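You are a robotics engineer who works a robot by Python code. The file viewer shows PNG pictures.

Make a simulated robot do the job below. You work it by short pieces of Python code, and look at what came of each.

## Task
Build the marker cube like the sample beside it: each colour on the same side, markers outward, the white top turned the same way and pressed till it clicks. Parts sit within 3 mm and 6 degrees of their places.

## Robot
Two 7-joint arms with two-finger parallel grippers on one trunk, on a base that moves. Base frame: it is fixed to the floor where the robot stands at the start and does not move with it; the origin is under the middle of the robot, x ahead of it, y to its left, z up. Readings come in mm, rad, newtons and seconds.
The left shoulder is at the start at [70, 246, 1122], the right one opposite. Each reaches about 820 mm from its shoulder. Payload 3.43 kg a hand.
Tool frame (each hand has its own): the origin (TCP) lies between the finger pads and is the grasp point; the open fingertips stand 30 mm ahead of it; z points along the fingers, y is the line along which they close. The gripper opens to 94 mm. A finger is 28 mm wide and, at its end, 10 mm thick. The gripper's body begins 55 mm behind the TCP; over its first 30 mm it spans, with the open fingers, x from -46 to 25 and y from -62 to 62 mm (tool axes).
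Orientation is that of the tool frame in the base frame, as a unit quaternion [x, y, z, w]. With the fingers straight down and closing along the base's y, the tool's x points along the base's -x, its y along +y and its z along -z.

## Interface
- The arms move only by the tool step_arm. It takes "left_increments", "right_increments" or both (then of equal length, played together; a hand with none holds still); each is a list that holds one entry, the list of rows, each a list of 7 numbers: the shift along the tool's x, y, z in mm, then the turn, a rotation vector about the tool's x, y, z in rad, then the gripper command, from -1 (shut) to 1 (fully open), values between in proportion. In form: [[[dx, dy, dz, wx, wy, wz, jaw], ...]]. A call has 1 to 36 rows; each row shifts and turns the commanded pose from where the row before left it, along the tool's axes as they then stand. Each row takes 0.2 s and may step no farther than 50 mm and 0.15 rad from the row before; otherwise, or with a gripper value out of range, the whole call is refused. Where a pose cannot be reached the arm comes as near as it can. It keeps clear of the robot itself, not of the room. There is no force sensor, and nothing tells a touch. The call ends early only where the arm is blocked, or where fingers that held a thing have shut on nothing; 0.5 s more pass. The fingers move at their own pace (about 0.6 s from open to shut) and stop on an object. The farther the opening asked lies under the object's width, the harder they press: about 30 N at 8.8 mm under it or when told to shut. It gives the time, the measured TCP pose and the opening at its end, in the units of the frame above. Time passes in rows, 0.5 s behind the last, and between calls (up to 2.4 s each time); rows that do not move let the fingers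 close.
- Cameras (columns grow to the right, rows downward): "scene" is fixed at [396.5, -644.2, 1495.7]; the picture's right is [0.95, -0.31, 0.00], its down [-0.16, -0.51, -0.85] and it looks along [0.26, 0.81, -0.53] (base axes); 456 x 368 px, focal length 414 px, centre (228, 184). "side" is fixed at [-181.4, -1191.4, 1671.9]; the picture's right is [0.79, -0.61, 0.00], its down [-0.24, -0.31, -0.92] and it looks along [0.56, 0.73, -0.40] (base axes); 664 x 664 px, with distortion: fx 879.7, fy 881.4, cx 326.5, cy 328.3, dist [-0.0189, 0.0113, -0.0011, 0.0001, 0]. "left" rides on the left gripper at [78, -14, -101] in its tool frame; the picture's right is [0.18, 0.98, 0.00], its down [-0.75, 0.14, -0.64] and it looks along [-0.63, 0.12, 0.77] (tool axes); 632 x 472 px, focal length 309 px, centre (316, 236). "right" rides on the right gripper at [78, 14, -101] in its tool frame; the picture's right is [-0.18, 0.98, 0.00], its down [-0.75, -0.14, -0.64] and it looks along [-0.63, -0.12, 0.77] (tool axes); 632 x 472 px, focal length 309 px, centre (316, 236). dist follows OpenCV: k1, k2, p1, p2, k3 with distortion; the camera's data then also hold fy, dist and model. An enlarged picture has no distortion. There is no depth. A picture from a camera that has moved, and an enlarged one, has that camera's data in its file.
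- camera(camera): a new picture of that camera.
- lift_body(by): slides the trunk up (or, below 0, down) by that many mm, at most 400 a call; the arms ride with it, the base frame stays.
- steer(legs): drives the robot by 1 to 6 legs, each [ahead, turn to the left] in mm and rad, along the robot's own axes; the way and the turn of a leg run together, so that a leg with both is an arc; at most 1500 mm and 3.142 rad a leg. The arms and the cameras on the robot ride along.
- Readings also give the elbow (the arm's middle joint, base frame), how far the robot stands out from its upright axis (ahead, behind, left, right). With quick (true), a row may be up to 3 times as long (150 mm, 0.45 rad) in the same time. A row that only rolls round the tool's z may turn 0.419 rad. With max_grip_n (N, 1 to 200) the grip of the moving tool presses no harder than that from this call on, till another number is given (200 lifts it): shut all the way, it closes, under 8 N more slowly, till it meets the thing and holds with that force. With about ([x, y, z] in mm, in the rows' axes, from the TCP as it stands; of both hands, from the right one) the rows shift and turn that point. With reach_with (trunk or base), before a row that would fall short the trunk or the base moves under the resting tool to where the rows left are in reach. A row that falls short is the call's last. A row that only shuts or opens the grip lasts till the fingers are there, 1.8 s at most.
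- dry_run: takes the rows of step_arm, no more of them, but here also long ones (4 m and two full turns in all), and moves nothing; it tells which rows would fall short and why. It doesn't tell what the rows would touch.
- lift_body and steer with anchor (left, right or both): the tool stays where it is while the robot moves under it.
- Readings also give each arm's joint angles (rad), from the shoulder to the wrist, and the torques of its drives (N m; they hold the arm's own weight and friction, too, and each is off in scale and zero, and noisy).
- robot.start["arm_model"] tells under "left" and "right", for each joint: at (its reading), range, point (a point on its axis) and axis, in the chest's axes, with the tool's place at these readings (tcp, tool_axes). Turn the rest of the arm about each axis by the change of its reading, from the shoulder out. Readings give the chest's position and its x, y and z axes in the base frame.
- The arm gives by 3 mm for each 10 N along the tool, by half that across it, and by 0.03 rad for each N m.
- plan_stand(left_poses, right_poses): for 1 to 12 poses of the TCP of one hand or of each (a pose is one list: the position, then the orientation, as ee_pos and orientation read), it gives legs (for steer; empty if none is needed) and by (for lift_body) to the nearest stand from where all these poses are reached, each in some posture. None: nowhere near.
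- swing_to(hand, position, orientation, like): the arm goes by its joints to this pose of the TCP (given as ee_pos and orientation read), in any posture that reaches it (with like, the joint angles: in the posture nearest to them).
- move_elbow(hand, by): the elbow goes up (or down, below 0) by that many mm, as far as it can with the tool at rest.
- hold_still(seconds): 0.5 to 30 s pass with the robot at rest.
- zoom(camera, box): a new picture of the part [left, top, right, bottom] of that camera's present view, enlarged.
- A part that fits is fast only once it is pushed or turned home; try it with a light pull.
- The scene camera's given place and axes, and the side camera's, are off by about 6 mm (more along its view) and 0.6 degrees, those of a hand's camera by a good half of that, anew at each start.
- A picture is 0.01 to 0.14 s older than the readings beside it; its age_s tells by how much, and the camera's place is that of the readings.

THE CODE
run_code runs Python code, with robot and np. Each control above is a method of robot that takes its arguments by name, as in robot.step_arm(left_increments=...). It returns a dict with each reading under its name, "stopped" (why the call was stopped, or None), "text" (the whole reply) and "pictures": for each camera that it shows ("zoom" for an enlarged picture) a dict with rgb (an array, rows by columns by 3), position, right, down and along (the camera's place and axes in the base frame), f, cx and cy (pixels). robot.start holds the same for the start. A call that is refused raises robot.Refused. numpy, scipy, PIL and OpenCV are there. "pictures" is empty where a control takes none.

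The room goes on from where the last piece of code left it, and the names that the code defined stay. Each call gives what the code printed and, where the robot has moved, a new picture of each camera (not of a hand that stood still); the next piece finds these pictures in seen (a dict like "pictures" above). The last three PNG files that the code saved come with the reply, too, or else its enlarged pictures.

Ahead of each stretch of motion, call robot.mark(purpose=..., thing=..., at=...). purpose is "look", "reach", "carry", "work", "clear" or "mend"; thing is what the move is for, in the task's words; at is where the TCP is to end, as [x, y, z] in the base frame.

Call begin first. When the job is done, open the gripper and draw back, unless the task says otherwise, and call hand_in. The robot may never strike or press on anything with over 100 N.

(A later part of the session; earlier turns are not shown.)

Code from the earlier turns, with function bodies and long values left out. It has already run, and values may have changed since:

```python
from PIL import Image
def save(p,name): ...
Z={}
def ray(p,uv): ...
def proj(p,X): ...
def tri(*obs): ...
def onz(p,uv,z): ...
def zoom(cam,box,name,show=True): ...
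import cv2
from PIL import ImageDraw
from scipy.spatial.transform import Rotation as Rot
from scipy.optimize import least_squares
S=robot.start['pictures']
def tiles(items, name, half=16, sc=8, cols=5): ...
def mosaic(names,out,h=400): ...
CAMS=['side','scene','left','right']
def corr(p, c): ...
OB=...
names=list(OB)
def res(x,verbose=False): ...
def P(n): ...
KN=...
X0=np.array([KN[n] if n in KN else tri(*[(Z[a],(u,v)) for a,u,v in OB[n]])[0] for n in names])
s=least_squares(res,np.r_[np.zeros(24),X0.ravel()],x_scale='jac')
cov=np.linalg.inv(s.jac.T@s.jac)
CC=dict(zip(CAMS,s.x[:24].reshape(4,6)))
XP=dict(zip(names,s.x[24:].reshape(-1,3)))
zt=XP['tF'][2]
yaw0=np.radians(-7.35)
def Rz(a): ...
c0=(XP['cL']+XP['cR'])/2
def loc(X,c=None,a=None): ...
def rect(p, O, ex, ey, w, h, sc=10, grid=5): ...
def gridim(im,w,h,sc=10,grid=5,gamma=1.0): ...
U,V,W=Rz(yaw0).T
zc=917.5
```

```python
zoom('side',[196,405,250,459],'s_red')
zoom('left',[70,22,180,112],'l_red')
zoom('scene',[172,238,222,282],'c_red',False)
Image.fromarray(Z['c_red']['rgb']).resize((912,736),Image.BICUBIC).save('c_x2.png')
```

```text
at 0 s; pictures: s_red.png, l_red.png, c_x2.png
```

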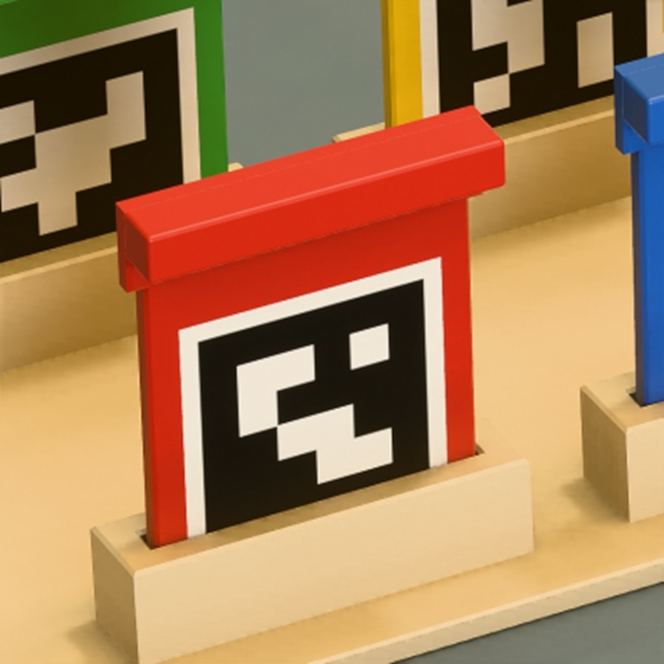

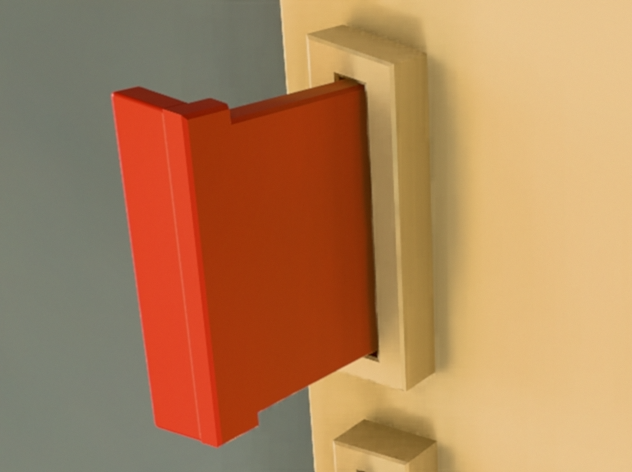

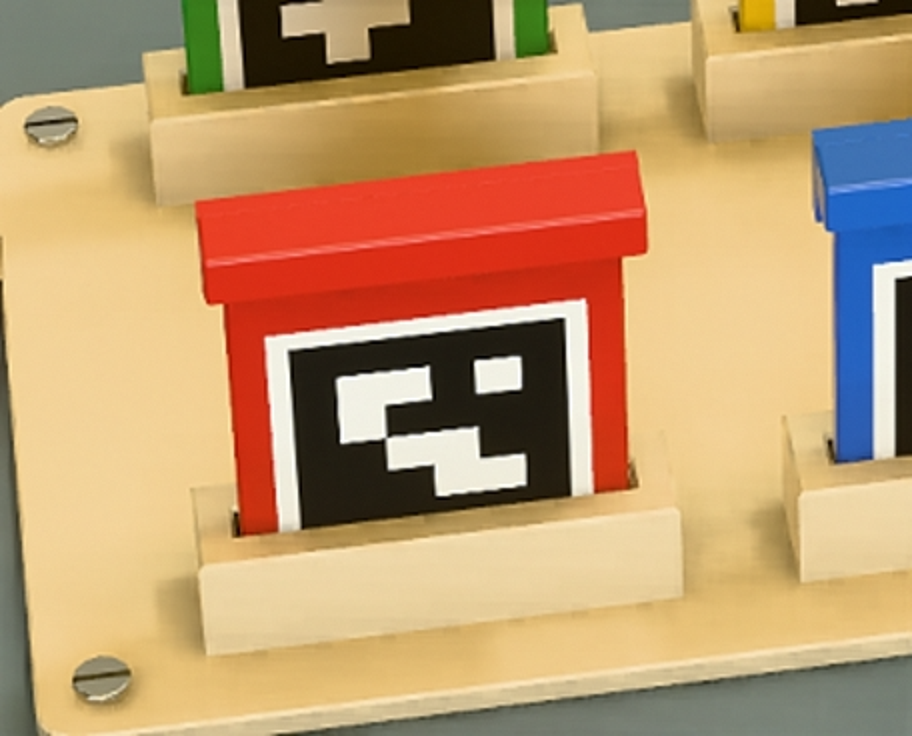

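```python
def T(*o,c=None):
    X,e=tri(*[(P(a),(u,v)) for a,u,v in o]);return X,max(e)
pts={
'red back L':[('s_red',116,204),('c_red',98,101),('l_red',188,118)],
'red back R':[('s_red',474,104),('c_red',318,75),('l_red',218,447)],
'red front L':[('s_red',149,241),('c_red',101.5,132.5),('l_red',112,94)],
'red front R':[('s_red',504,140),('c_red',322.5,105.5),('l_red',156,427)],
'lip low front L':[('s_red',152,285),('c_red',104,152),('l_red',139,87)],
'shoulder back L':[('s_red',120,283),('l_red',229,106)],
'blade back L at rack':[('l_red',362,86),('s_red',147,537)],
'blade front L at rack':[('l_red',345,79),('s_red',157,548),('c_red',121,268)],
'blade front R at rack':[('s_red',476,455),('c_red',314,245)],
'holder FL':[('s_red',135,572),('c_red',100,284),('l_red',307,33)],
'holder BL':[('s_red',90,529),('c_red',95.5,245),('l_red',394,64)],
'marker TL':[('s_red',179,331),('c_red',132.5,168.5)],
'marker TR':[('s_red',441,257),('c_red',293,149.5)],
'grn back L':[('s_rack',107,210),('c_rack',94,96),('l_rack',395,181)],
'grn front L':[('s_rack',120,224),('c_rack',95,111),('l_rack',367,175)],
'grn back R':[('s_rack',251,171),('c_rack',190.5,87),('l_rack',384,317)],
'grn front R':[('s_rack',264,185),('c_rack',193,101),('l_rack',359,309)],
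'blu back L':[('s_rack',414,257),('c_rack',253,183),('l_rack',173,305)],
'blu front L':[('s_rack',428,272),('c_rack',257,198),('l_rack',146,296)],
'blu back R':[('s_rack',556,218),('c_rack',355,171.5),('l_rack',182,414)],
'blu front R':[('s_rack',570,232),('c_rack',359,186),('l_rack',159,405)],
'yel back L':[('s_rack',308,158),('c_rack',230,82)],
'yel front L':[('s_rack',321,171),('c_rack',233,95),('l_rack',357,355)],
'yel back R':[('s_rack',446,121),('c_rack',325,72.5)],
'yel front R':[('s_rack',459,134),('c_rack',329,86)],
}
for k,o in pts.items():
    X,e=T(*o);print(k,loc(X),round(e,2))
cs=(XP['sL']+XP['sR'])/2
def onplane(p,uv,O,n):
    o,d=ray(p,uv);return o+d*((np.array(O)-o)@n)/(d@n)
print('sample')
for k,uv,v in [('lip front TL',(346,291),-41.5),('lip front TR',(594,219),-41.5),('lip low',(346,321),-41.5),('post',(286,352),-36),('post bottom',(274,660),-36),('lip back',(307,259),-29.5),('white',(304,214),-28.7),('whiteR',(555,150),-28.7),('markerTR',(526,318),-33.5),('markerBR',(511,524),-33.5)]:
    print(k,loc(onplane(P('s_d2'),uv,cs+V*v,V),cs))
```

```text
red back L [-319.24    3.85  896.  ] 0.2
red back R [-262.29    3.21  896.67] 0.11
red front L [-319.21   -8.03  895.77] 0.37
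red front R [-262.57   -7.89  896.06] 0.25
lip low front L [-319.13   -7.6   888.38] 0.27
shoulder back L [-319.27    4.06  882.84] 0.23
blade back L at rack [-316.86    6.65  837.65] 0.09
blade front L at rack [-316.84    3.28  837.3 ] 0.27
blade front R at rack [-265.19    2.13  838.11] 0.18
holder FL [-322.93   -2.83  838.34] 0.3
holder BL [-322.92   12.89  837.59] 0.26
marker TL [-311.89    1.22  873.85] 0.05
marker TR [-269.82    1.02  874.  ] 0.09
grn back L [-319.73   93.66  896.44] 1.08
grn front L [-319.22   82.36  895.27] 0.25
grn back R [-262.37   93.51  896.63] 0.21
grn front R [-262.22   82.22  895.48] 0.52
blu back L [-239.07    3.67  896.22] 0.25
blu front L [-238.99   -7.74  895.38] 0.27
blu back R [-182.36    2.72  896.87] 0.44
blu front R [-182.65   -8.24  895.84] 0.26
yel back L [-238.45   96.25  894.63] 0.27
yel front L [-239.     82.65  895.44] 0.35
yel back R [-181.72   94.3   895.94] 0.02
yel front R [-181.89   82.26  895.45] 0.43
sample
lip front TL [-29.42 -41.5  931.17]
lip front TR [ 28.05 -41.5  931.83]
lip low [-28.94 -41.5  925.11]
post [-37.72 -36.   918.85]
post bottom [-35.72 -36.   856.17]
lip back [-28.74 -29.5  932.55]
white [-29.46 -28.7  941.32]
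whiteR [ 28.91 -28.7  940.45]
markerTR [ 20.75 -33.5  910.45]
markerBR [ 20.97 -33.5  868.3 ]
at 0 s; pictures: none, as the robot has not moved
```

```python
AM=robot.start['arm_model']['left']
def fk(q):
    R=np.eye(3);t=np.zeros(3);pts=[]
    for i in range(7):
        a=np.array(AM['axis'][i]);a/=np.linalg.norm(a);p=np.array(AM['point'][i])
        pts.append(R@p+t)
        Ri=Rot.from_rotvec(a*(q[i]-AM['at'][i])).as_matrix()
        t=R@(p-Ri@p)+t;R=R@Ri
    return R@np.array(AM['tcp'])+t,R@np.array(AM['tool_axes']).T,np.array(pts)
RD=np.diag([-1.,1,-1])
def Rdown(a): return Rz(a)@RD
rng=np.array(AM['range'])
def ik(p,R,q0):
    def f(q):
        t,Rr,_=fk(q);return np.r_[t-p,200*Rot.from_matrix(Rr@R.T).as_rotvec(),1.0*(q-q0),0.3*(q-np.array(AM['at']))[:6]]
    s=least_squares(f,np.clip(q0,rng[:,0]+.06,rng[:,1]-.06),bounds=(rng[:,0]+.05,rng[:,1]-.05));return s.x,np.linalg.norm(s.fun[:6])
def L(u,v,z): return np.array([c0[0],c0[1],0])+U*u+V*v+W*z
way=[('red',L(-291,-2,915),0),('up',L(-291,-2,1030),0),('redslot',L(0,35,1020),180),('in',L(0,35,951),180),('blue',L(-211,-2,915),0),('bslot',L(35,0,1020),90),('in',L(35,0,951),90),('green',L(-291,88,915),0),('gslot',L(-35,0,1020),-90),('in',L(-35,0,951),-90),('yel',L(-211,88,915),0),('yslot',L(0,-35,1020),0),('in',L(0,-35,951),0),('top',np.array([953.6,231.5,863]),-34.4),('place',L(0,0,990),0)]
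for (bx,by,h) in [(1008,-500,60),(930,-500,45),(1050,-480,75)]:
    h=np.radians(h);print(bx,by,h,'v',(np.array([bx,by,0])-XP['tF'])@V,'shoulder',Rz(h)@[70,246,0]+[bx,by,0])
    q=np.array(AM['at']);pp=np.array(AM['tcp']);pa=0
    for n,p,a in way:
        pl=Rz(h).T@(p-[bx,by,1122]);al=yaw0+np.radians(a)-h
        for s_ in np.linspace(0,1,5)[1:]: q,e=ik(pp+(pl-pp)*s_,Rdown(pa+(al-pa)*s_),q)
        pp,pa=pl,al
        print('  ',n,q,round(e,1),'elbow',(Rz(h)@fk(q)[2][3]+[bx,by,1122]).round())
```

```text
1008 -500 1.0471975511965976 v -302.5516830247279 shoulder [ 829.96 -316.38    0.  ]
   red [ 2.55  2.34  1.23  1.73 -0.93 -2.81 -0.57] 0.0 elbow [ 586. -284.  966.]
   up [ 2.    2.12  1.66  1.68 -0.52 -2.8  -0.43] 0.0 elbow [ 545. -285. 1072.]
   redslot [ 0.78  1.93  2.52  2.19 -0.65 -1.9   2.95] 3.1 elbow [ 568. -215. 1200.]
   in [ 1.01  1.84  2.13  2.22 -0.89 -1.8   2.95] 0.0 elbow [ 564. -204. 1163.]
   blue [ 1.97  2.26  1.34  1.98 -1.01 -2.17 -0.68] 0.0 elbow [ 547. -321. 1054.]
   bslot [ 1.78  1.74  1.68  2.32 -0.54 -2.3   1.84] 0.0 elbow [ 568. -188. 1121.]
   in [ 2.02  1.8   1.23  2.37 -0.85 -2.11  1.7 ] 0.0 elbow [ 565. -199. 1096.]
   green [ 2.61  2.04  0.99  1.41 -1.15 -2.38 -0.85] 0.0 elbow [ 576. -217. 1020.]
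   gslot [ 2.27  1.95  1.29  2.28 -0.35 -2.71 -1.21] 0.0 elbow [ 560. -224. 1064.]
   in [ 2.42  2.1   0.98  2.32 -0.7  -2.57 -1.39] 0.0 elbow [ 567. -245. 1018.]
   yel [ 2.36  2.01  1.03  1.67 -1.06 -2.24 -0.65] 0.0 elbow [ 563. -231. 1041.]
   yslot [ 2.02  1.94  1.51  2.43 -0.41 -2.5   0.34] 0.0 elbow [ 553. -234. 1087.]
   in [ 2.2   2.05  1.13  2.46 -0.75 -2.37  0.18] 2.3 elbow [ 556. -252. 1048.]
   top [ 1.79  0.81  0.95  1.08 -0.78 -1.47 -1.18] 0.0 elbow [ 771.  -33. 1152.]
   place [ 2.24  1.9   1.19  2.33 -0.6  -2.44  0.24] 0.0 elbow [ 562. -214. 1072.]
930 -500 0.7853981633974483 v -312.53023482625616 shoulder [ 805.55 -276.55    0.  ]
   red [ 0.66  2.52  1.57  1.86 -0.61 -1.1  -1.52] 15.0 elbow [ 574. -234. 1293.]
   up [ 1.85  2.5   1.83  1.88 -0.44 -2.79 -0.36] 0.0 elbow [ 519. -285. 1071.]
   redslot [ 0.89  2.26  2.34  2.33 -0.61 -1.72  2.95] 0.0 elbow [ 555. -192. 1244.]
   in [ 0.95  2.17  2.09  2.37 -0.88 -1.57  2.95] 0.0 elbow [ 550. -173. 1217.]
   blue [ 1.31  2.52  1.57  2.11 -0.96 -1.66 -0.83] 16.1 elbow [ 520. -288. 1177.]
   bslot [ 1.37  2.03  2.07  2.45 -0.55 -2.11  1.84] 0.0 elbow [ 543. -155. 1157.]
   in [ 1.64  2.01  1.59  2.46 -0.83 -2.03  1.8 ] 7.4 elbow [ 543. -150. 1116.]
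   green [ 2.42  2.37  1.38  1.65 -1.02 -2.7  -0.56] 0.0 elbow [ 563. -204.  977.]
   gslot [ 2.03  2.19  1.59  2.43 -0.25 -2.75 -1.03] 0.0 elbow [ 535. -190. 1058.]
   in [ 2.21  2.34  1.24  2.46 -0.6  -2.68 -1.19] 2.5 elbow [ 546. -213. 1006.]
   yel [ 2.15  2.34  1.33  1.88 -1.01 -2.38 -0.48] 0.0 elbow [ 540. -220. 1017.]
   yslot [ 1.54  2.16  1.95  2.46 -0.39 -2.28  0.27] 21.0 elbow [ 527. -192. 1137.]
   in [ 1.01  2.26  2.04  2.46 -0.75 -1.64 -0.18] 31.9 elbow [ 542. -199. 1219.]
   top [ 1.43  1.2   1.57  1.3  -1.06 -1.71 -0.89] 0.0 elbow [ 716.   -0. 1103.]
   place [ 1.71  2.13  1.69  2.46 -0.63 -2.23  0.23] 2.5 elbow [ 530. -182. 1108.]
1050 -480 1.3089969389957472 v -277.3429530674673 shoulder [ 830.5  -348.72    0.  ]
   red [ 2.9   2.12  0.74  1.61 -1.06 -2.62 -0.71] 0.0 elbow [ 579. -293.  986.]
   up [ 2.54  1.81  1.08  1.56 -0.6  -2.75 -0.49] 0.0 elbow [ 549. -287. 1078.]
   redslot [ 2.72  1.31  0.59  2.06 -0.66 -1.95  2.95] 0.0 elbow [ 579. -221. 1194.]
   in [ 2.67  1.32  0.45  2.1  -0.88 -1.71  2.85] 0.0 elbow [ 579. -217. 1185.]
   blue [ 2.9   2.2   0.68  1.87 -0.87 -2.81 -0.32] 0.0 elbow [ 590. -299.  965.]
   bslot [ 2.69  1.34  0.67  2.21 -0.63 -1.97  1.54] 0.0 elbow [ 577. -221. 1187.]
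   in [ 2.63  1.35  0.51  2.25 -0.89 -1.74  1.44] 0.0 elbow [ 576. -218. 1178.]
   green [ 2.5   1.45  0.47  1.25 -0.9  -1.73 -1.17] 0.0 elbow [ 567. -227. 1144.]
   gslot [ 2.67  1.61  0.76  2.16 -0.59 -2.31 -1.58] 0.0 elbow [ 556. -251. 1121.]
   in [ 2.63  1.68  0.61  2.2  -0.87 -2.11 -1.72] 0.0 elbow [ 554. -261. 1096.]
   yel [ 2.53  1.51  0.52  1.52 -0.96 -1.78 -0.9 ] 0.0 elbow [ 562. -236. 1134.]
   yslot [ 2.61  1.63  0.85  2.31 -0.53 -2.32  0.15] 0.0 elbow [ 555. -254. 1118.]
   in [ 2.58  1.71  0.66  2.36 -0.85 -2.13  0.01] 0.0 elbow [ 553. -266. 1091.]
   top [ 1.7   0.42  0.95  0.81 -0.64 -1.5  -1.32] 0.0 elbow [ 810.  -59. 1141.]
   place [ 2.92  1.48  0.38  2.21 -0.74 -2.01 -0.1 ] 0.0 elbow [ 562. -240. 1152.]
at 0 s; pictures: none, as the robot has not moved
```

```python
import time
def ikm(p,R,q0):
    mid=rng.mean(1);hw=(rng[:,1]-rng[:,0])/2
    def f(q):
        t,Rr,_=fk(q);m=hw-np.abs(q-mid)
        return np.r_[t-p,200*Rot.from_matrix(Rr@R.T).as_rotvec(),3*np.exp(-m/0.3)]
    s=least_squares(f,q0,max_nfev=60);return s.x,np.linalg.norm(s.fun[:6]),(hw-np.abs(s.x-mid))
t0=time.time()
for (bx,by,h,zz) in [(1050,-480,75,1122),(1050,-480,75,1200),(1050,-480,75,1040),(1080,-470,83,1122),(1080,-470,83,1180)]:
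    h=np.radians(h);print(bx,by,h,zz,'v',(np.array([bx,by,0])-XP['tF'])@V,'shoulder',Rz(h)@[70,246,0]+[bx,by,0])
    for n,p,a in way:
        pl=Rz(h).T@(p-[bx,by,zz]);al=yaw0+np.radians(a)-h
        q0=np.array([2.4,1.3,.8,1.9,-.6,-1.8,np.radians(a)*.9-.3])
        q,e,m=ikm(pl,Rdown(al),q0)
        print('  ',n,q,round(e,1),round(m.min(),2),'elbow',(Rz(h)@fk(q)[2][3]+[bx,by,zz]).round())
print(time.time()-t0)
def qof(R): return list(Rot.from_matrix(R).as_quat())
print(robot.plan_stand(left_poses=[list(p)+qof(Rdown(yaw0+np.radians(a))) for n,p,a in way if n!='in'])['text'])
```

```text
1050 -480 1.3089969389957472 1122 v -277.3429530674673 shoulder [ 830.5  -348.72    0.  ]
   red [ 1.6   1.83  1.5   1.61 -0.99 -1.85 -1.07] 0.0 0.73 elbow [ 541. -319. 1119.]
   up [ 1.51  1.79  1.89  1.56 -0.71 -2.31 -0.81] 0.0 0.55 elbow [ 542. -308. 1134.]
   redslot [ 2.78  1.29  0.51  2.06 -0.66 -1.91  2.92] 0.2 0.08 elbow [ 580. -222. 1202.]
   in [ 2.68  1.31  0.43  2.1  -0.87 -1.7   2.85] 0.1 0.15 elbow [ 579. -217. 1187.]
   blue [ 1.59  1.85  1.5   1.86 -1.   -1.85 -0.83] 0.0 0.65 elbow [ 540. -324. 1119.]
   bslot [ 2.05  1.42  1.35  2.21 -0.61 -2.15  1.68] 0.0 0.31 elbow [ 575. -211. 1150.]
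   in [ 1.86  1.45  1.33  2.25 -0.88 -1.94  1.55] 0.0 0.27 elbow [ 572. -215. 1133.]
   green [ 1.77  1.51  1.31  1.25 -0.96 -1.83 -1.12] 0.0 1.03 elbow [ 565. -229. 1124.]
   gslot [ 1.85  1.59  1.57  2.16 -0.6  -2.27 -1.61] 0.0 0.35 elbow [ 556. -253. 1128.]
   in [ 1.76  1.63  1.45  2.2  -0.88 -1.99 -1.78] 0.0 0.31 elbow [ 552. -262. 1121.]
   yel [ 1.76  1.54  1.33  1.52 -0.98 -1.84 -0.87] 0.0 0.99 elbow [ 562. -236. 1122.]
   yslot [ 1.84  1.61  1.61  2.31 -0.55 -2.26  0.1 ] 0.0 0.2 elbow [ 554. -257. 1128.]
   in [ 1.74  1.65  1.47  2.36 -0.87 -2.   -0.07] 0.1 0.16 elbow [ 551. -268. 1120.]
   top [ 1.57  0.47  1.3   0.81 -0.89 -1.64 -1.23] 0.0 0.77 elbow [ 798.  -60. 1113.]
   place [ 1.9   1.54  1.42  2.21 -0.73 -2.11 -0.03] 0.0 0.3 elbow [ 562. -237. 1131.]
1050 -480 1.3089969389957472 1200 v -277.3429530674673 shoulder [ 830.5  -348.72    0.  ]
   red [ 1.47  1.79  1.39  1.56 -1.1  -1.53 -1.22] 0.0 0.78 elbow [ 542. -306. 1198.]
   up [ 1.61  1.83  1.59  1.61 -0.92 -2.   -1.  ] 0.0 0.73 elbow [ 541. -319. 1199.]
   redslot [ 2.67  1.31  0.41  2.1  -0.9  -1.66  2.83] 0.1 0.17 elbow [ 580. -215. 1265.]
   in [ 2.66  0.8   0.01  2.08 -0.87 -0.93  2.47] 0.0 0.31 elbow [ 661. -179. 1365.]
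   blue [ 1.46  1.8   1.39  1.82 -1.17 -1.53 -0.96] 0.0 0.69 elbow [ 542. -311. 1199.]
   bslot [ 1.84  1.45  1.32  2.25 -0.92 -1.91  1.54] 0.0 0.26 elbow [ 572. -215. 1210.]
   in [ 1.72  1.43  1.23  2.23 -1.17 -1.68  1.44] 0.0 0.28 elbow [ 574. -210. 1200.]
   green [ 1.66  1.46  1.18  1.2  -1.   -1.54 -1.27] 0.0 1.11 elbow [ 571. -217. 1194.]
   gslot [ 1.75  1.64  1.43  2.2  -0.92 -1.96 -1.8 ] 0.0 0.31 elbow [ 552. -263. 1198.]
   in [ 1.67  1.62  1.29  2.18 -1.16 -1.71 -1.91] 0.0 0.33 elbow [ 553. -259. 1193.]
   yel [ 1.66  1.49  1.21  1.48 -1.08 -1.55 -1.  ] 0.0 1.04 elbow [ 567. -225. 1194.]
   yslot [ 1.73  1.66  1.45  2.36 -0.91 -1.96 -0.09] 0.1 0.15 elbow [ 550. -269. 1197.]
   in [ 1.64  1.64  1.3   2.34 -1.19 -1.72 -0.2 ] 0.0 0.17 elbow [ 552. -264. 1193.]
   top [ 1.4   0.39  1.36  0.64 -1.   -1.52 -1.34] 0.0 0.6 elbow [ 822.  -63. 1146.]
   place [ 1.75  1.55  1.33  2.23 -1.03 -1.84 -0.18] 0.0 0.28 elbow [ 560. -240. 1199.]
1050 -480 1.3089969389957472 1040 v -277.3429530674673 shoulder [ 830.5  -348.72    0.  ]
   red [ 1.57  1.81  1.75  1.59 -0.8  -2.18 -0.9 ] 0.0 0.69 elbow [ 541. -314. 1046.]
   up [ 1.16  1.71  2.44  1.44 -0.36 -2.77 -0.47] 0.5 0.09 elbow [ 548. -284. 1069.]
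   redslot [ 2.9   1.17  0.56  1.95 -0.39 -2.08  2.97] 0.2 0.03 elbow [ 593. -229. 1158.]
   in [ 2.8   1.27  0.52  2.04 -0.61 -1.94  2.94] 0.2 0.07 elbow [ 582. -223. 1125.]
   blue [ 1.58  1.83  1.75  1.84 -0.76 -2.17 -0.66] 0.0 0.67 elbow [ 541. -319. 1045.]
   bslot [ 2.34  1.32  1.27  2.09 -0.29 -2.38  1.82] 0.0 0.42 elbow [ 585. -204. 1102.]
   in [ 2.09  1.41  1.34  2.19 -0.56 -2.19  1.7 ] 0.0 0.32 elbow [ 577. -210. 1072.]
   green [ 1.97  1.49  1.33  1.23 -0.85 -2.14 -0.96] 0.0 0.72 elbow [ 567. -225. 1054.]
   gslot [ 2.43  1.49  1.2   2.04 -0.22 -2.59 -1.35] 0.0 0.27 elbow [ 565. -234. 1072.]
   in [ 1.89  1.58  1.56  2.15 -0.54 -2.32 -1.57] 0.0 0.37 elbow [ 557. -250. 1048.]
   yel [ 1.93  1.52  1.37  1.5  -0.81 -2.15 -0.7 ] 0.0 0.71 elbow [ 564. -232. 1050.]
   yslot [ 2.4   1.5   1.28  2.19 -0.14 -2.58  0.37] 0.0 0.28 elbow [ 563. -237. 1071.]
   in [ 1.87  1.6   1.61  2.3  -0.49 -2.32  0.15] 0.0 0.21 elbow [ 555. -254. 1048.]
   top [ 1.74  0.49  1.23  0.85 -0.73 -1.78 -1.16] 0.0 0.81 elbow [ 793.  -62. 1076.]
   place [ 2.25  1.46  1.3   2.12 -0.38 -2.39  0.17] 0.0 0.39 elbow [ 569. -224. 1073.]
1080 -470 1.4486232791552935 1122 v -263.58721672712215 shoulder [ 844.36 -370.54    0.  ]
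   red [ 1.73  1.61  1.37  1.48 -0.99 -1.85 -1.12] 0.0 0.95 elbow [ 558. -318. 1119.]
   up [ 1.93  1.57  1.49  1.43 -0.74 -2.34 -0.85] 0.0 0.52 elbow [ 560. -306. 1131.]
   redslot [ 2.64  1.08  0.59  1.97 -0.63 -1.73  2.72] 0.0 0.28 elbow [ 610. -247. 1242.]
   in [ 2.57  1.04  0.47  2.01 -0.8  -1.47  2.64] 0.0 0.37 elbow [ 615. -234. 1240.]
   blue [ 1.71  1.64  1.39  1.75 -1.   -1.86 -0.88] 0.0 0.76 elbow [ 556. -327. 1118.]
   bslot [ 2.05  1.27  1.32  2.13 -0.64 -2.07  1.54] 0.0 0.39 elbow [ 590. -236. 1168.]
   in [ 1.88  1.3   1.29  2.17 -0.89 -1.88  1.45] 0.0 0.35 elbow [ 587. -236. 1147.]
   green [ 1.8   1.26  1.19  1.07 -0.89 -1.76 -1.24] 0.0 1.04 elbow [ 593. -224. 1138.]
   gslot [ 2.05  1.43  1.33  2.07 -0.64 -2.17 -1.75] 0.0 0.45 elbow [ 571. -272. 1148.]
   in [ 1.85  1.46  1.34  2.11 -0.89 -1.94 -1.87] 0.0 0.41 elbow [ 569. -277. 1132.]
   yel [ 1.8   1.32  1.24  1.38 -0.94 -1.77 -0.97] 0.0 1.09 elbow [ 585. -238. 1136.]
   yslot [ 2.04  1.46  1.37  2.23 -0.6  -2.18 -0.03] 0.0 0.28 elbow [ 569. -280. 1144.]
   in [ 1.84  1.5   1.35  2.27 -0.88 -1.95 -0.16] 0.0 0.24 elbow [ 566. -286. 1130.]
   top [ 1.58  0.22  1.15  0.57 -0.72 -1.62 -1.39] 0.1 0.53 elbow [ 842.  -80. 1113.]
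   place [ 1.97  1.38  1.32  2.13 -0.75 -2.03 -0.15] 0.0 0.39 elbow [ 578. -257. 1148.]
1080 -470 1.4486232791552935 1180 v -263.58721672712215 shoulder [ 844.36 -370.54    0.  ]
   red [ 1.66  1.59  1.27  1.45 -1.06 -1.63 -1.23] 0.0 0.98 elbow [ 559. -311. 1174.]
   up [ 1.79  1.61  1.47  1.47 -0.88 -2.08 -1.01] 0.0 0.78 elbow [ 558. -316. 1181.]
   redslot [ 2.58  1.06  0.49  2.   -0.78 -1.52  2.65] 0.0 0.35 elbow [ 613. -237. 1296.]
   in [ 2.54  0.83  0.25  2.   -0.84 -1.09  2.47] 0.0 0.43 elbow [ 654. -209. 1330.]
   blue [ 1.65  1.62  1.29  1.72 -1.11 -1.64 -0.98] 0.0 0.79 elbow [ 558. -320. 1173.]
   bslot [ 1.91  1.3   1.3   2.16 -0.85 -1.91  1.46] 0.0 0.35 elbow [ 587. -236. 1208.]
   in [ 1.77  1.29  1.24  2.16 -1.08 -1.71  1.38] 0.0 0.35 elbow [ 589. -232. 1192.]
   green [ 1.69  1.23  1.14  1.04 -0.9  -1.57 -1.34] 0.0 1.0 elbow [ 598. -216. 1183.]
   gslot [ 1.87  1.46  1.34  2.1  -0.85 -1.98 -1.86] 0.0 0.41 elbow [ 569. -277. 1192.]
   in [ 1.73  1.46  1.29  2.1  -1.08 -1.75 -1.96] 0.0 0.41 elbow [ 569. -275. 1182.]
   yel [ 1.7   1.29  1.18  1.35 -1.01 -1.58 -1.06] 0.0 1.16 elbow [ 589. -231. 1183.]
   yslot [ 1.87  1.49  1.36  2.27 -0.84 -1.99 -0.15] 0.0 0.24 elbow [ 566. -285. 1189.]
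   in [ 1.74  1.49  1.27  2.27 -1.1  -1.76 -0.25] 0.0 0.25 elbow [ 566. -283. 1180.]
   top [ 1.39  0.13  1.46  0.35 -1.02 -1.61 -1.47] 0.2 0.32 elbow [ 870.  -86. 1124.]
   place [ 1.83  1.39  1.29  2.14 -0.95 -1.85 -0.24] 0.0 0.37 elbow [ 576. -257. 1193.]
2.9125919342041016
legs: [[0.0, -0.709], [691.5, 0.0], [0.0, 0.447]]
by: -100.0
at 0 s; pictures: scene, side
```

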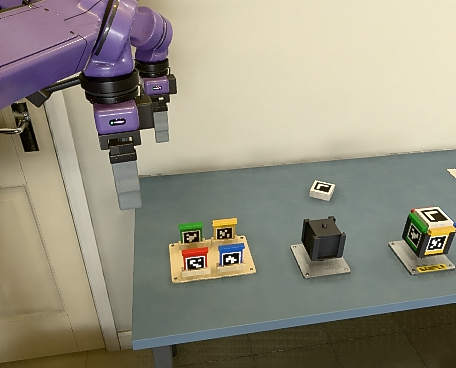

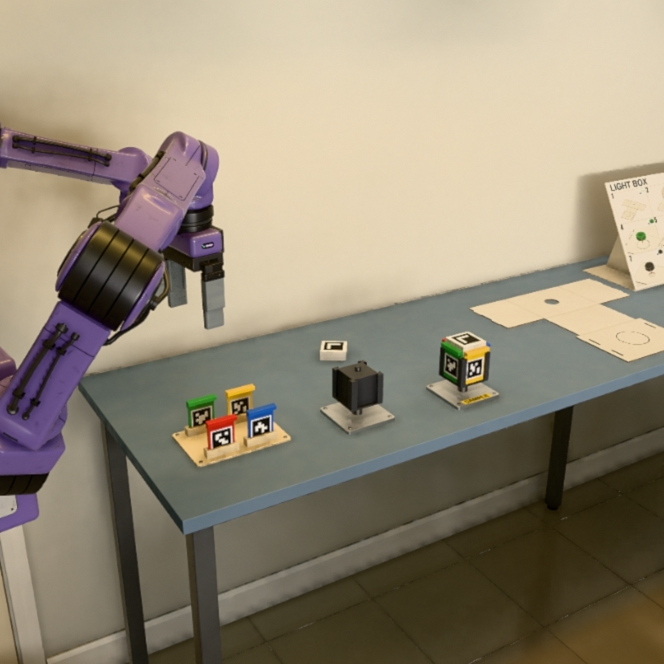

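```python
last=robot.start
def st(r):
    global last
    last=r
    print('t',r['t'],'stopped',r['stopped'],'| L',np.array(r['left_ee_pos']),'loc',loc(r['left_ee_pos']),'w',r['left_gripper_width'])
    print('  q',r['left_joint angles'],'elbow',r['left_elbow'],'tau',r['left_joint torques'],'base',r['robot x, y, heading'],'chest',r['chest position'],'ori',r['left_orientation'])
goal=np.array([1075,-455,0])+Rz(np.radians(83))@[495.3,220.4,1117.8]
robot.mark(purpose='reach',thing='red plate (drive to the front of the table)',at=[float(x) for x in goal])
r=robot.steer(legs=[[0,float(np.radians(-92))]])
st(r);print(r['text'])
```

```text
t 4.4 stopped None | L [ 203.2 -503.3 1117. ] loc [-542.91 -557.89 1117.  ] w 94.0
  q [2.782, 0.403, 0.422, 1.667, -0.052, -1.569, 0.904] elbow [341.8, -204.6, 1368.7] tau [12.44, -1.68, 3.93, -6.2, -0.31, -0.03, 0.19] base [2.1, -0.9, -1.608] chest [0.4, -0.6, 1122.2] ori [0.719, 0.695, 0.0, -0.001]
t: 4.4
left_ee_pos: [203.2, -503.3, 1117.0]
left_orientation: [0.719, 0.695, 0.0, -0.001]
left_gripper_width: 94.0
left_joint angles: [2.782, 0.403, 0.422, 1.667, -0.052, -1.569, 0.904]
left_joint torques: [12.44, -1.68, 3.93, -6.2, -0.31, -0.03, 0.19]
left_elbow: [341.8, -204.6, 1368.7]
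right_ee_pos: [-149.6, -397.0, 1208.6]
right_orientation: [0.72, 0.694, -0.001, 0.0]
right_gripper_width: 94.3
right_joint angles: [2.805, 0.557, 0.916, 1.759, 0.042, -1.967, 1.51]
right_joint torques: [9.46, -1.34, 4.48, -5.26, -0.06, 0.02, 0.03]
right_elbow: [-382.9, -157.5, 1360.5]
trunk travel left (down, up): [-702.0, 138.0]
robot x, y, heading: [2.1, -0.9, -1.608]
stands out: [556.0, 272.0, 423.0, 457.0]
chest position: [0.4, -0.6, 1122.2]
chest axes: [[-0.0346, -0.9994, 0.0], [0.9994, -0.0346, -0.0005], [0.0005, -0.0001, 1.0]]
at 4 s; pictures: scene, right, left, side
```

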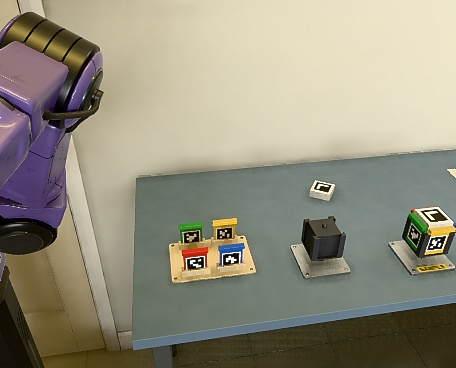

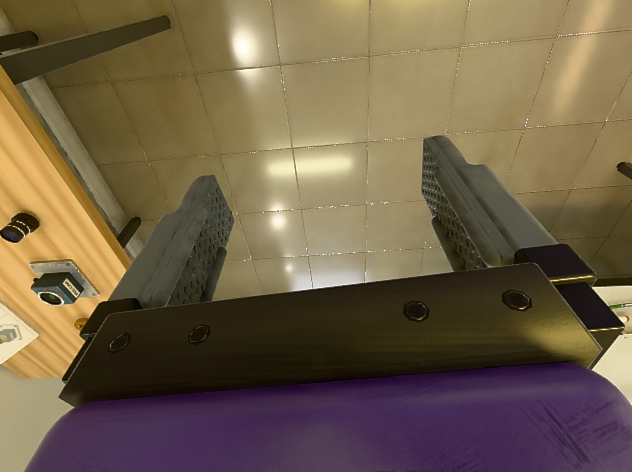

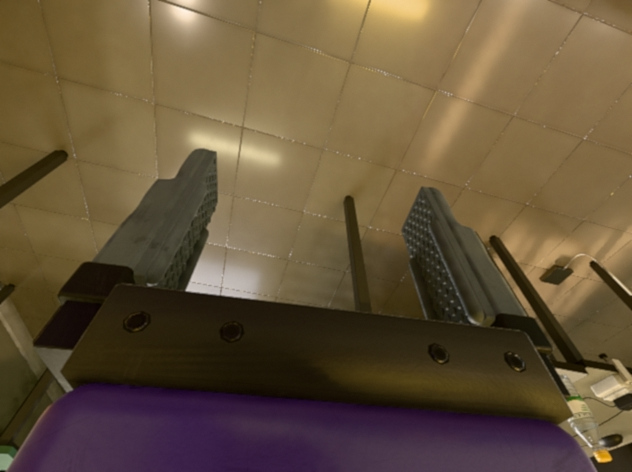

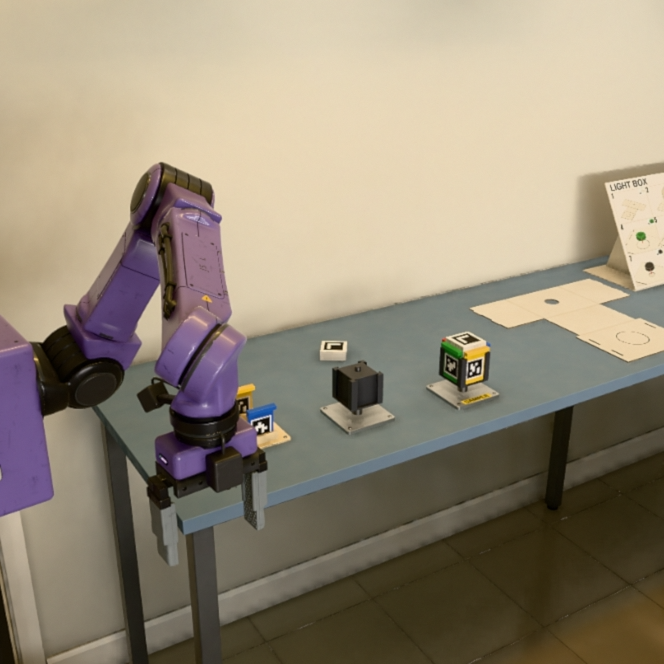

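```python
def sim(p,legs):
    x,y,h=p;path=[]
    for s_,a in legs:
        for i in range(100):
            h+=a/200;x+=s_/100*np.cos(h);y+=s_/100*np.sin(h);h+=a/200;path.append((x,y,h))
    return np.array(path)
h0=-1.6055;a1=yaw0-h0;a3=np.radians(83)-yaw0
mk=lambda z:[[z[0]*a1,a1],[z[1],0],[180*a3,a3]]
z=least_squares(lambda z:sim((0.4,-.6,h0),mk(z))[-1,:2]-[1075,-452],[500,400]).x
legs=[[float(a),float(b)] for a,b in mk(z)];path=sim((0.4,-.6,h0),legs)
print(legs,'corner',np.linalg.norm(path[:,:2]-XP['tF'][:2],axis=1).min())
mk=lambda z:[[110,0],[z[0]*a1,a1],[z[1],0],[180*a3,a3]]
z=least_squares(lambda z:sim((0.4,-.6,h0),mk(z))[-1,:2]-[1075,-452],[500,400]).x
legs=[[float(a),float(b)] for a,b in mk(z)];path=sim((0.4,-.6,h0),legs)
cl=np.linalg.norm(path[:,:2]-XP['tF'][:2],axis=1).min();print(legs,'corner',cl)
if cl>345:
    r=robot.steer(legs=legs);st(r);print(r['text'])
```

```text
[[800.586236794345, 1.4772182999784167], [403.93037551475027, 0.0], [283.84289625183783, 1.5769049791768768]] corner 343.9348331474462
[[110.0, 0.0], [622.1293633084761, 1.4772182999784167], [513.930375514769, 0.0], [283.84289625183783, 1.5769049791768768]] corner 370.3851457110272
t 15.7 stopped None | L [ 906.4   46.3 1118.7] loc [  84.2    77.16 1118.7 ] w 94.0
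  q [2.784, 0.401, 0.421, 1.669, -0.051, -1.567, 0.902] elbow [742.1, -240.4, 1367.5] tau [12.52, -2.44, 3.47, -5.77, -0.39, -0.05, 0.18] base [1066.9, -472.6, 1.452] chest [1064.6, -470.9, 1122.5] ori [-0.664, 0.748, 0.0, -0.001]
t: 15.7
left_ee_pos: [906.4, 46.3, 1118.7]
left_orientation: [-0.664, 0.748, 0.0, -0.001]
left_gripper_width: 94.0
left_joint angles: [2.784, 0.401, 0.421, 1.669, -0.051, -1.567, 0.902]
left_joint torques: [12.52, -2.44, 3.47, -5.77, -0.39, -0.05, 0.18]
left_elbow: [742.1, -240.4, 1367.5]
right_ee_pos: [1249.5, -88.6, 1207.8]
right_orientation: [-0.664, 0.748, 0.002, 0.0]
right_gripper_width: 94.3
right_joint angles: [2.805, 0.557, 0.915, 1.758, 0.042, -1.967, 1.508]
right_joint torques: [9.92, -0.58, 4.67, -4.99, -0.14, 0.11, -0.02]
right_elbow: [1462.3, -345.1, 1363.4]
trunk travel left (down, up): [-702.0, 138.0]
robot x, y, heading: [1066.9, -472.6, 1.452]
stands out: [555.0, 272.0, 421.0, 458.0]
chest position: [1064.6, -470.9, 1122.5]
chest axes: [[0.1187, 0.9929, 0.0006], [-0.9929, 0.1187, 0.0006], [0.0006, -0.0006, 1.0]]
cut short: leg 2, 4
at 16 s; pictures: scene, right, left, side
```

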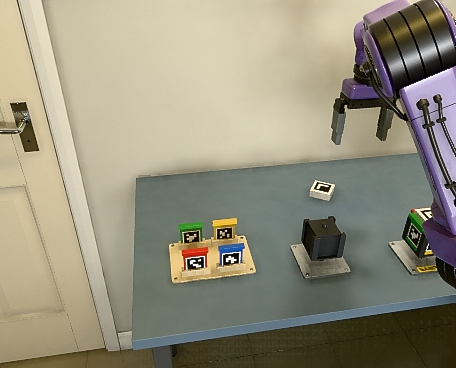

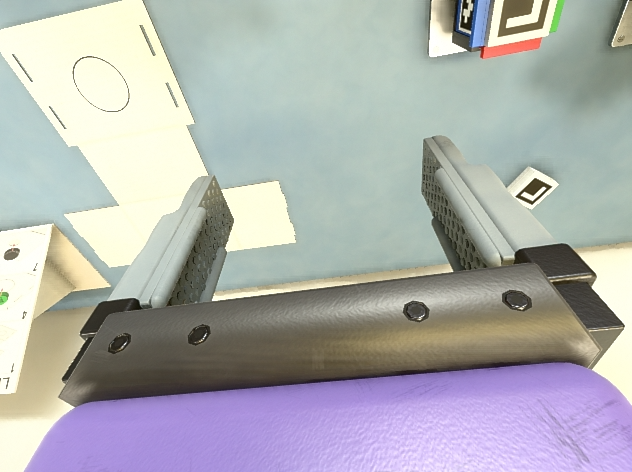

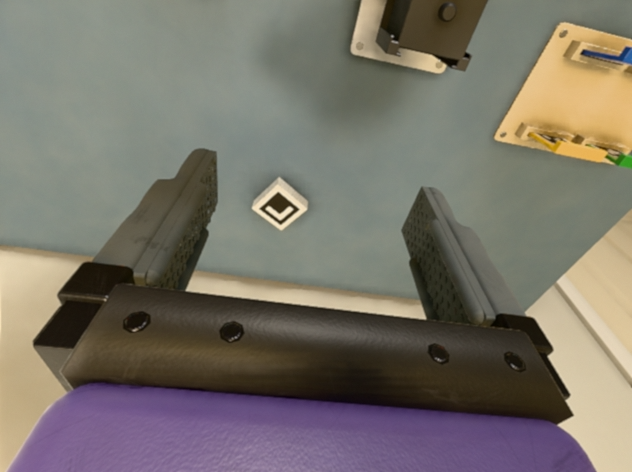

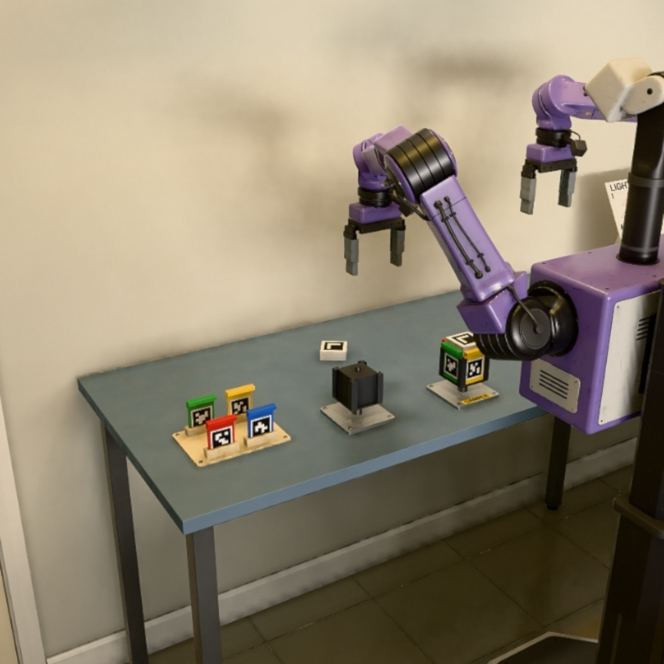

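```python
def pose(r=None,h='left'):
    r=last if r is None else r
    return np.array(r[h+'_ee_pos'],float),Rot.from_quat(r[h+'_orientation']).as_matrix()
np.set_printoptions(precision=4)
for rr,pp in [(robot.start,S['left']),(last,seen['left'])]:
    p,R=pose(rr);print(R.T@(pp['position']-p),R.T@pp['right'],R.T@pp['along'])
np.set_printoptions(precision=2)
zoom('left',[345,0,495,112],'l1_core')
zoom('left',[228,165,333,244],'l1_top',False)
zoom('left',[440,15,632,175],'l1_rack',False)
zoom('side',[320,185,430,295],'s1_fing',False)
zoom('scene',[322,90,398,151],'c1_fing',False)
mosaic(['l1_top','l1_rack'],'m1.png');mosaic(['s1_fing','c1_fing'],'m2.png')
print(robot.zoom(camera='left',box=[228,165,333,244])['text'])
```

```text
[ 77.1976 -15.4976 -98.715 ] [ 0.1825  0.9832 -0.    ] [-0.6312  0.1172  0.7667]
[ 78.0091 -14.101  -98.4023] [0.1834 0.983  0.0019] [-0.6309  0.1163  0.767 ]
l1_top 0
l1_rack 632
s1_fing 0
c1_fing 664
5.98 times; it has an f, cx and cy of its own
at 16 s; pictures: l1_core.png, m1.png, m2.png
```

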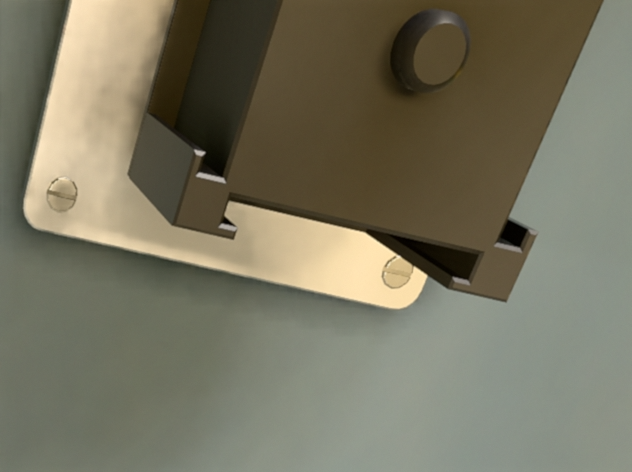

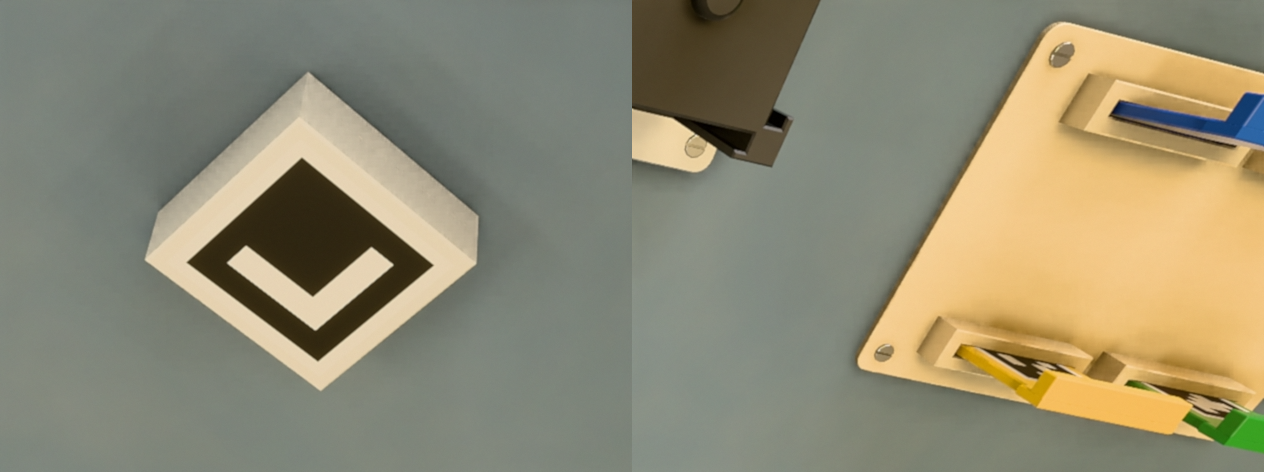

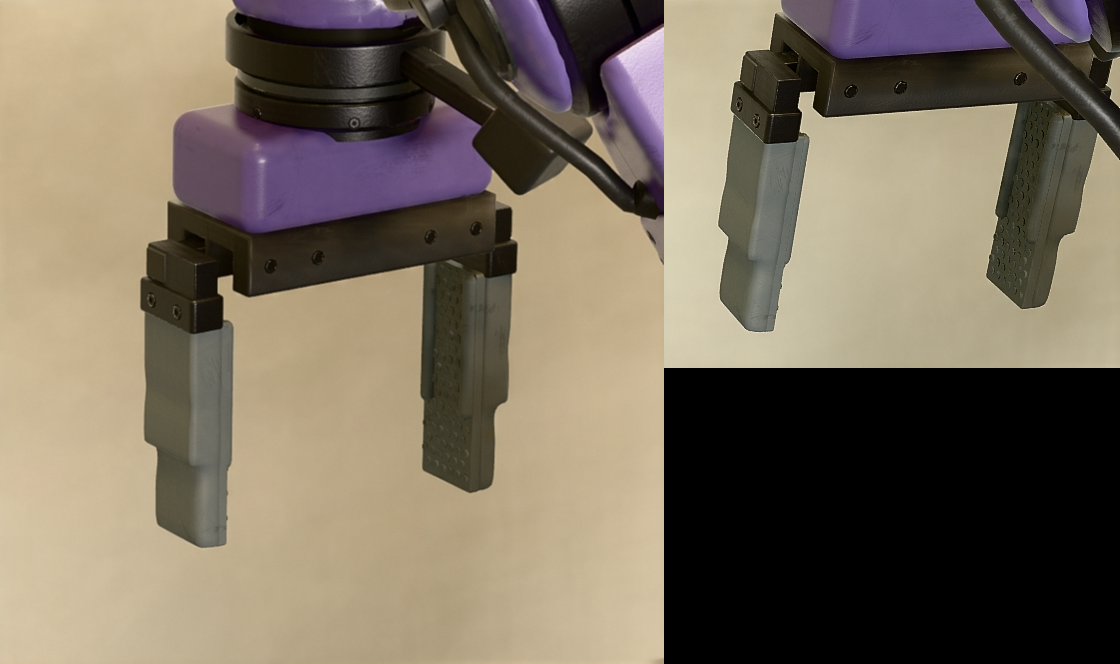

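```python
for k in Z: Z[k].setdefault('stop',1 if k[1]=='1' else 0)
OB['cL'].append(('l1_core',397.5,271))
OB['cB']=[('l1_core',62,194)]
OB['peg']=[('s_core2',329,125),('c_d1',249,138),('l1_core',439,54.5)]
OB['rR'].append(('l1_rack',1062.5-632,55))
OB['rB']=[('c_rack',347.5,150.5),('l1_rack',884.5-632,353)]
OB['topFR'].append(('l1_top',301,118));OB['topBR'].append(('l1_top',145,260));OB['topFL'].append(('l1_top',477,263));OB['topBL'].append(('l1_top',321,391))
p1,R1=pose()
OB['g1']=[('s1_fing',422.5,469),('c1_fing',986.5-664,276)];KN['g1']=p1+R1@[-14,-47,30]
OB['g2']=[('s1_fing',470,493),('c1_fing',1021-664,309)];KN['g2']=p1+R1@[14,-47,30]
SAMEZ=[('cF','cL'),('cF','cR'),('cF','cB'),('cF','sF'),('cF','sL'),('cF','sR'),('rL','rF'),('rR','rF'),('rB','rF'),('wL','wB'),('wL','wF'),('wL','wR'),('topFL','topFR'),('topFL','topBR'),('topFL','topBL')]
XP['cB']=XP['cL']+XP['cR']-XP['cF'];XP['rB']=XP['rL']+XP['rR']-XP['rF']
DS={}
def P(n):
    p=Z[n] if isinstance(n,str) else n
    return corr(p,CC[p['cam']]+DS.get((p['cam'],p.get('stop')),0))
def BA(verbose=True):
    global CC,XP,DS
    names=list(OB);stops=sorted({(Z[a]['cam'],Z[a]['stop']) for n in names for a,_,_ in OB[n] if Z[a]['cam'] in('left','right')})
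    ns=24+6*len(stops)
    def un(x): return dict(zip(CAMS,x[:24].reshape(4,6))),dict(zip(stops,x[24:ns].reshape(-1,6))),dict(zip(names,x[ns:].reshape(-1,3)))
    used={a for n in names for a,_,_ in OB[n]}
    def res(x,v_=False):
        C,D,X=un(x);r=[]
        PP={a:corr(Z[a],C[Z[a]['cam']]+D.get((Z[a]['cam'],Z[a]['stop']),0)) for a in used}
        for k in CAMS:
            s=1 if k in('side','scene') else .55
            r+=list(C[k][:3]/(0.007*s))+list(C[k][3:]/(np.array([4,4,7])*s))
        for k in stops: r+=list(D[k][:3]/0.001)+list(D[k][3:]/0.5)
        for n in names:
            for a,u,v in OB[n]:
                e=proj(PP[a],X[n])[0]-(u,v);r+=list(e/0.8)
                if v_: print(a,e.round(1),end=' ')
            if v_: print(n,X[n],(X[n]-KN[n]) if n in KN else '')
            if n in KN: r+=list((X[n]-KN[n])/0.9)
        for a,b in SAMEZ: r.append((X[a][2]-X[b][2])/0.1)
        for g in 'cr': r+=list((X[g+'B']+X[g+'F']-X[g+'L']-X[g+'R'])[:2]/.05)
        return np.array(r)
    X0=[XP[n] if n in XP else KN[n] if n in KN else T(*OB[n])[0] for n in names]
    s=least_squares(res,np.r_[np.ravel([CC[k] for k in CAMS]),np.zeros(ns-24),np.ravel(X0)],x_scale='jac')
    res(s.x,verbose);CC,DS,XP=un(s.x)
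    with np.printoptions(precision=4): print(s.cost,CC,DS)
BA()
c0=(XP['cL']+XP['cR'])/2;print(c0,XP['peg'])
for a,b in [('cF','cR'),('cF','sF'),('rF','rR'),('cF','cL'),('topFL','topFR'),('topBL','topBR'),('topFL','topBL'),('topFR','topBR')]:
    d=XP[b]-XP[a];print(a,b,np.degrees(np.arctan2(d[1],d[0])),np.linalg.norm(d))
for k,o in pts.items():
    X,e=T(*o);print(k,loc(X),round(e,2))
```

```text
s_core [-0.7 -0.8] c_core [-0.2  0.6] r_core [-0.4 -0.2] l_core [0.2 0.3] cF [758.96 -60.16 830.47] 
s_core [0.8 0.2] c_core [0.3 0.8] r_core [0.2 0.1] l1_core [0.3 0.2] cL [771.06  30.98 830.48] 
s_core [0.8 0. ] c_core [-0.5 -0.1] r_core [-0.2 -0. ] cR [850.   -71.87 830.47] 
s_rack [ 0.3 -0.2] c_rack [0.1 0.4] l_rack [-0.3 -0.1] r_rack [ 0.5 -0.3] rL [491.72 127.27 826.49] 
s_rack [ 0.5 -0.2] c_rack [0.1 0.4] l_rack [ 0.4 -0.4] r_rack [ 0.5 -0.5] rF [477.24  16.33 826.49] 
s_rack [-0.4 -0.1] c_rack [0.3 0.1] l_rack [-0.5  0.2] r_rack [ 0.1 -0.1] l1_rack [-0.1 -0.2] rR [647.32  -5.34 826.49] 
s_sample [ 0.  -0.1] c_sample [-0.1  0.1] sL [1004.41  -29.15  830.47] 
s_sample [ 0.1 -0.1] c_sample [-0.2  0.1] sF [ 992.66 -120.28  830.47] 
s_sample [0.2 0.5] c_sample [-0.1 -0.6] sR [1083.45 -132.45  830.48] 
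s_tF [-0.3  0.3] c_tF [-0.3 -0.3] r_tF [-0.1  0.4] tF [ 367.22 -112.7   819.81] 
s_core2 [1.  0.7] c_d1 [-1.  -1.2] l1_core [ 0. -0.] peg [810.72 -20.11 929.63] 
s_sample [-0.9  0.2] c_sample [1.3 0.1] wL [1017.74  -49.55  943.97] 
s_sample [-0.  0.] c_sample [ 0. -0.] wB [1075.25  -57.07  943.98] 
s_sample [-1.1 -0.6] c_sample [1.3 1. ] wF [1010.6  -105.95  943.97] 
s_sample [0.4 0.3] c_sample [-0.5 -0.4] wR [1068.59 -112.72  943.98] 
s_core [ 0.4 -0.2] c_top [ 0.  -0.5] l1_top [0.3 0. ] topFL [908.66 226.08 844.06] 
s_core [-1.7 -1.1] c_top [-0.1  1.5] l1_top [-0.8 -0.6] topFR [951.34 187.93 844.07] 
s_core [0.1 0.3] c_top [0.4 0.3] l1_top [0.1 0.3] topBR [989.9  230.55 844.07] 
s_core [0.1 0.3] c_top [-0.2 -0.8] l1_top [-0.  -0.2] topBL [947.25 268.85 844.06] 
s_fing [-0.1 -0. ] fl1 [ 387.98  -88.36 1177.66] [ 0.28 -0.16 -0.04]
s_fing [-0. -0.] fl2 [ 415.83  -88.29 1177.66] [ 0.13 -0.09 -0.04]
c_fing [0.6 0.4] s_fing [-0.3 -0.1] fr [ 401.2  -192.44 1178.17] [-0.5  -0.24  0.47]
c_fing [0.2 0.2] fl3 [ 495.01  163.63 1088.18] [-0.29  0.23  0.38]
l1_core [0.2 0.4] cB [862.1   19.26 830.46] 
c_rack [-0.2 -0.2] l1_rack [-0.1  0. ] rB [661.81 105.61 826.49] 
s1_fing [0.3 0.1] c1_fing [-0.4 -0.2] g1 [ 954.77   54.46 1088.39] [ 0.09 -0.13 -0.23]
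s1_fing [-0.  -0.1] c1_fing [0.2 0. ] g2 [ 950.93   27.01 1088.38] [-0.43  0.23 -0.28]
31.275530787127177 {'side': array([ 0.0014,  0.0073,  0.0048,  0.5597,  2.1095, 10.1972]), 'scene': array([-0.0092, -0.01  , -0.0061, -2.9639,  1.9971, -1.5473]), 'left': array([-0.    , -0.003 ,  0.0001, -0.0879, -0.8698, -0.883 ]), 'right': array([ 0.0001,  0.0022, -0.001 , -0.0503,  1.4121,  2.8125])} {('left', 0): array([-0.0003,  0.0003, -0.0003,  0.1314,  0.1102, -0.0574]), ('left', 1): array([ 0.0003, -0.0005,  0.0003, -0.1359, -0.1551,  0.0425]), ('right', 0): array([ 0.    ,  0.0001, -0.0001, -0.0026,  0.0729,  0.0474])}
[810.53 -20.45 830.47] [810.72 -20.11 929.63]
cF cR -7.330095319886994 91.78878972128729
cF sF -14.427262505768322 241.31407126685008
rF rR -7.259083451228154 171.46067222311763
cF cL 82.44019369729843 91.93835430428273
topFL topFR -41.793507681058756 57.248433685028076
topBL topBR -41.92281007666263 57.319453436322775
topFL topBL 47.94087560434594 57.60233862831269
topFR topBR 47.869622392580936 57.47335791353398
red back L [-317.45    4.05  898.29] 0.25
red back R [-260.82    3.41  899.02] 0.08
red front L [-317.41   -7.79  898.05] 0.42
red front R [-261.1    -7.64  898.41] 0.26
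lip low front L [-317.33   -7.37  890.73] 0.26
shoulder back L [-317.42    4.23  885.22] 0.23
blade back L at rack [-315.05    6.72  840.39] 0.08
blade front L at rack [-315.06    3.35  840.05] 0.28
blade front R at rack [-263.74    2.15  840.97] 0.15
holder FL [-321.12   -2.73  841.08] 0.25
holder BL [-321.12   12.92  840.34] 0.24
marker TL [-310.21    1.15  876.49] 0.01
marker TR [-268.37    1.    876.65] 0.04
grn back L [-318.     93.4   898.85] 0.96
grn front L [-317.48   82.16  897.67] 0.3
grn back R [-260.99   93.23  899.1 ] 0.18
grn front R [-260.83   82.    897.94] 0.56
blu back L [-237.74    3.86  898.6 ] 0.24
blu front L [-237.65   -7.5   897.76] 0.2
blu back R [-181.36    2.91  899.31] 0.39
blu front R [-181.64   -8.    898.28] 0.28
yel back L [-237.31   95.5   897.45] 0.3
yel front L [-237.75   82.43  897.93] 0.31
yel back R [-180.91   93.6   898.79] 0.03
yel front R [-181.06   81.66  898.26] 0.38
at 16 s; pictures: none, as the robot has not moved
```

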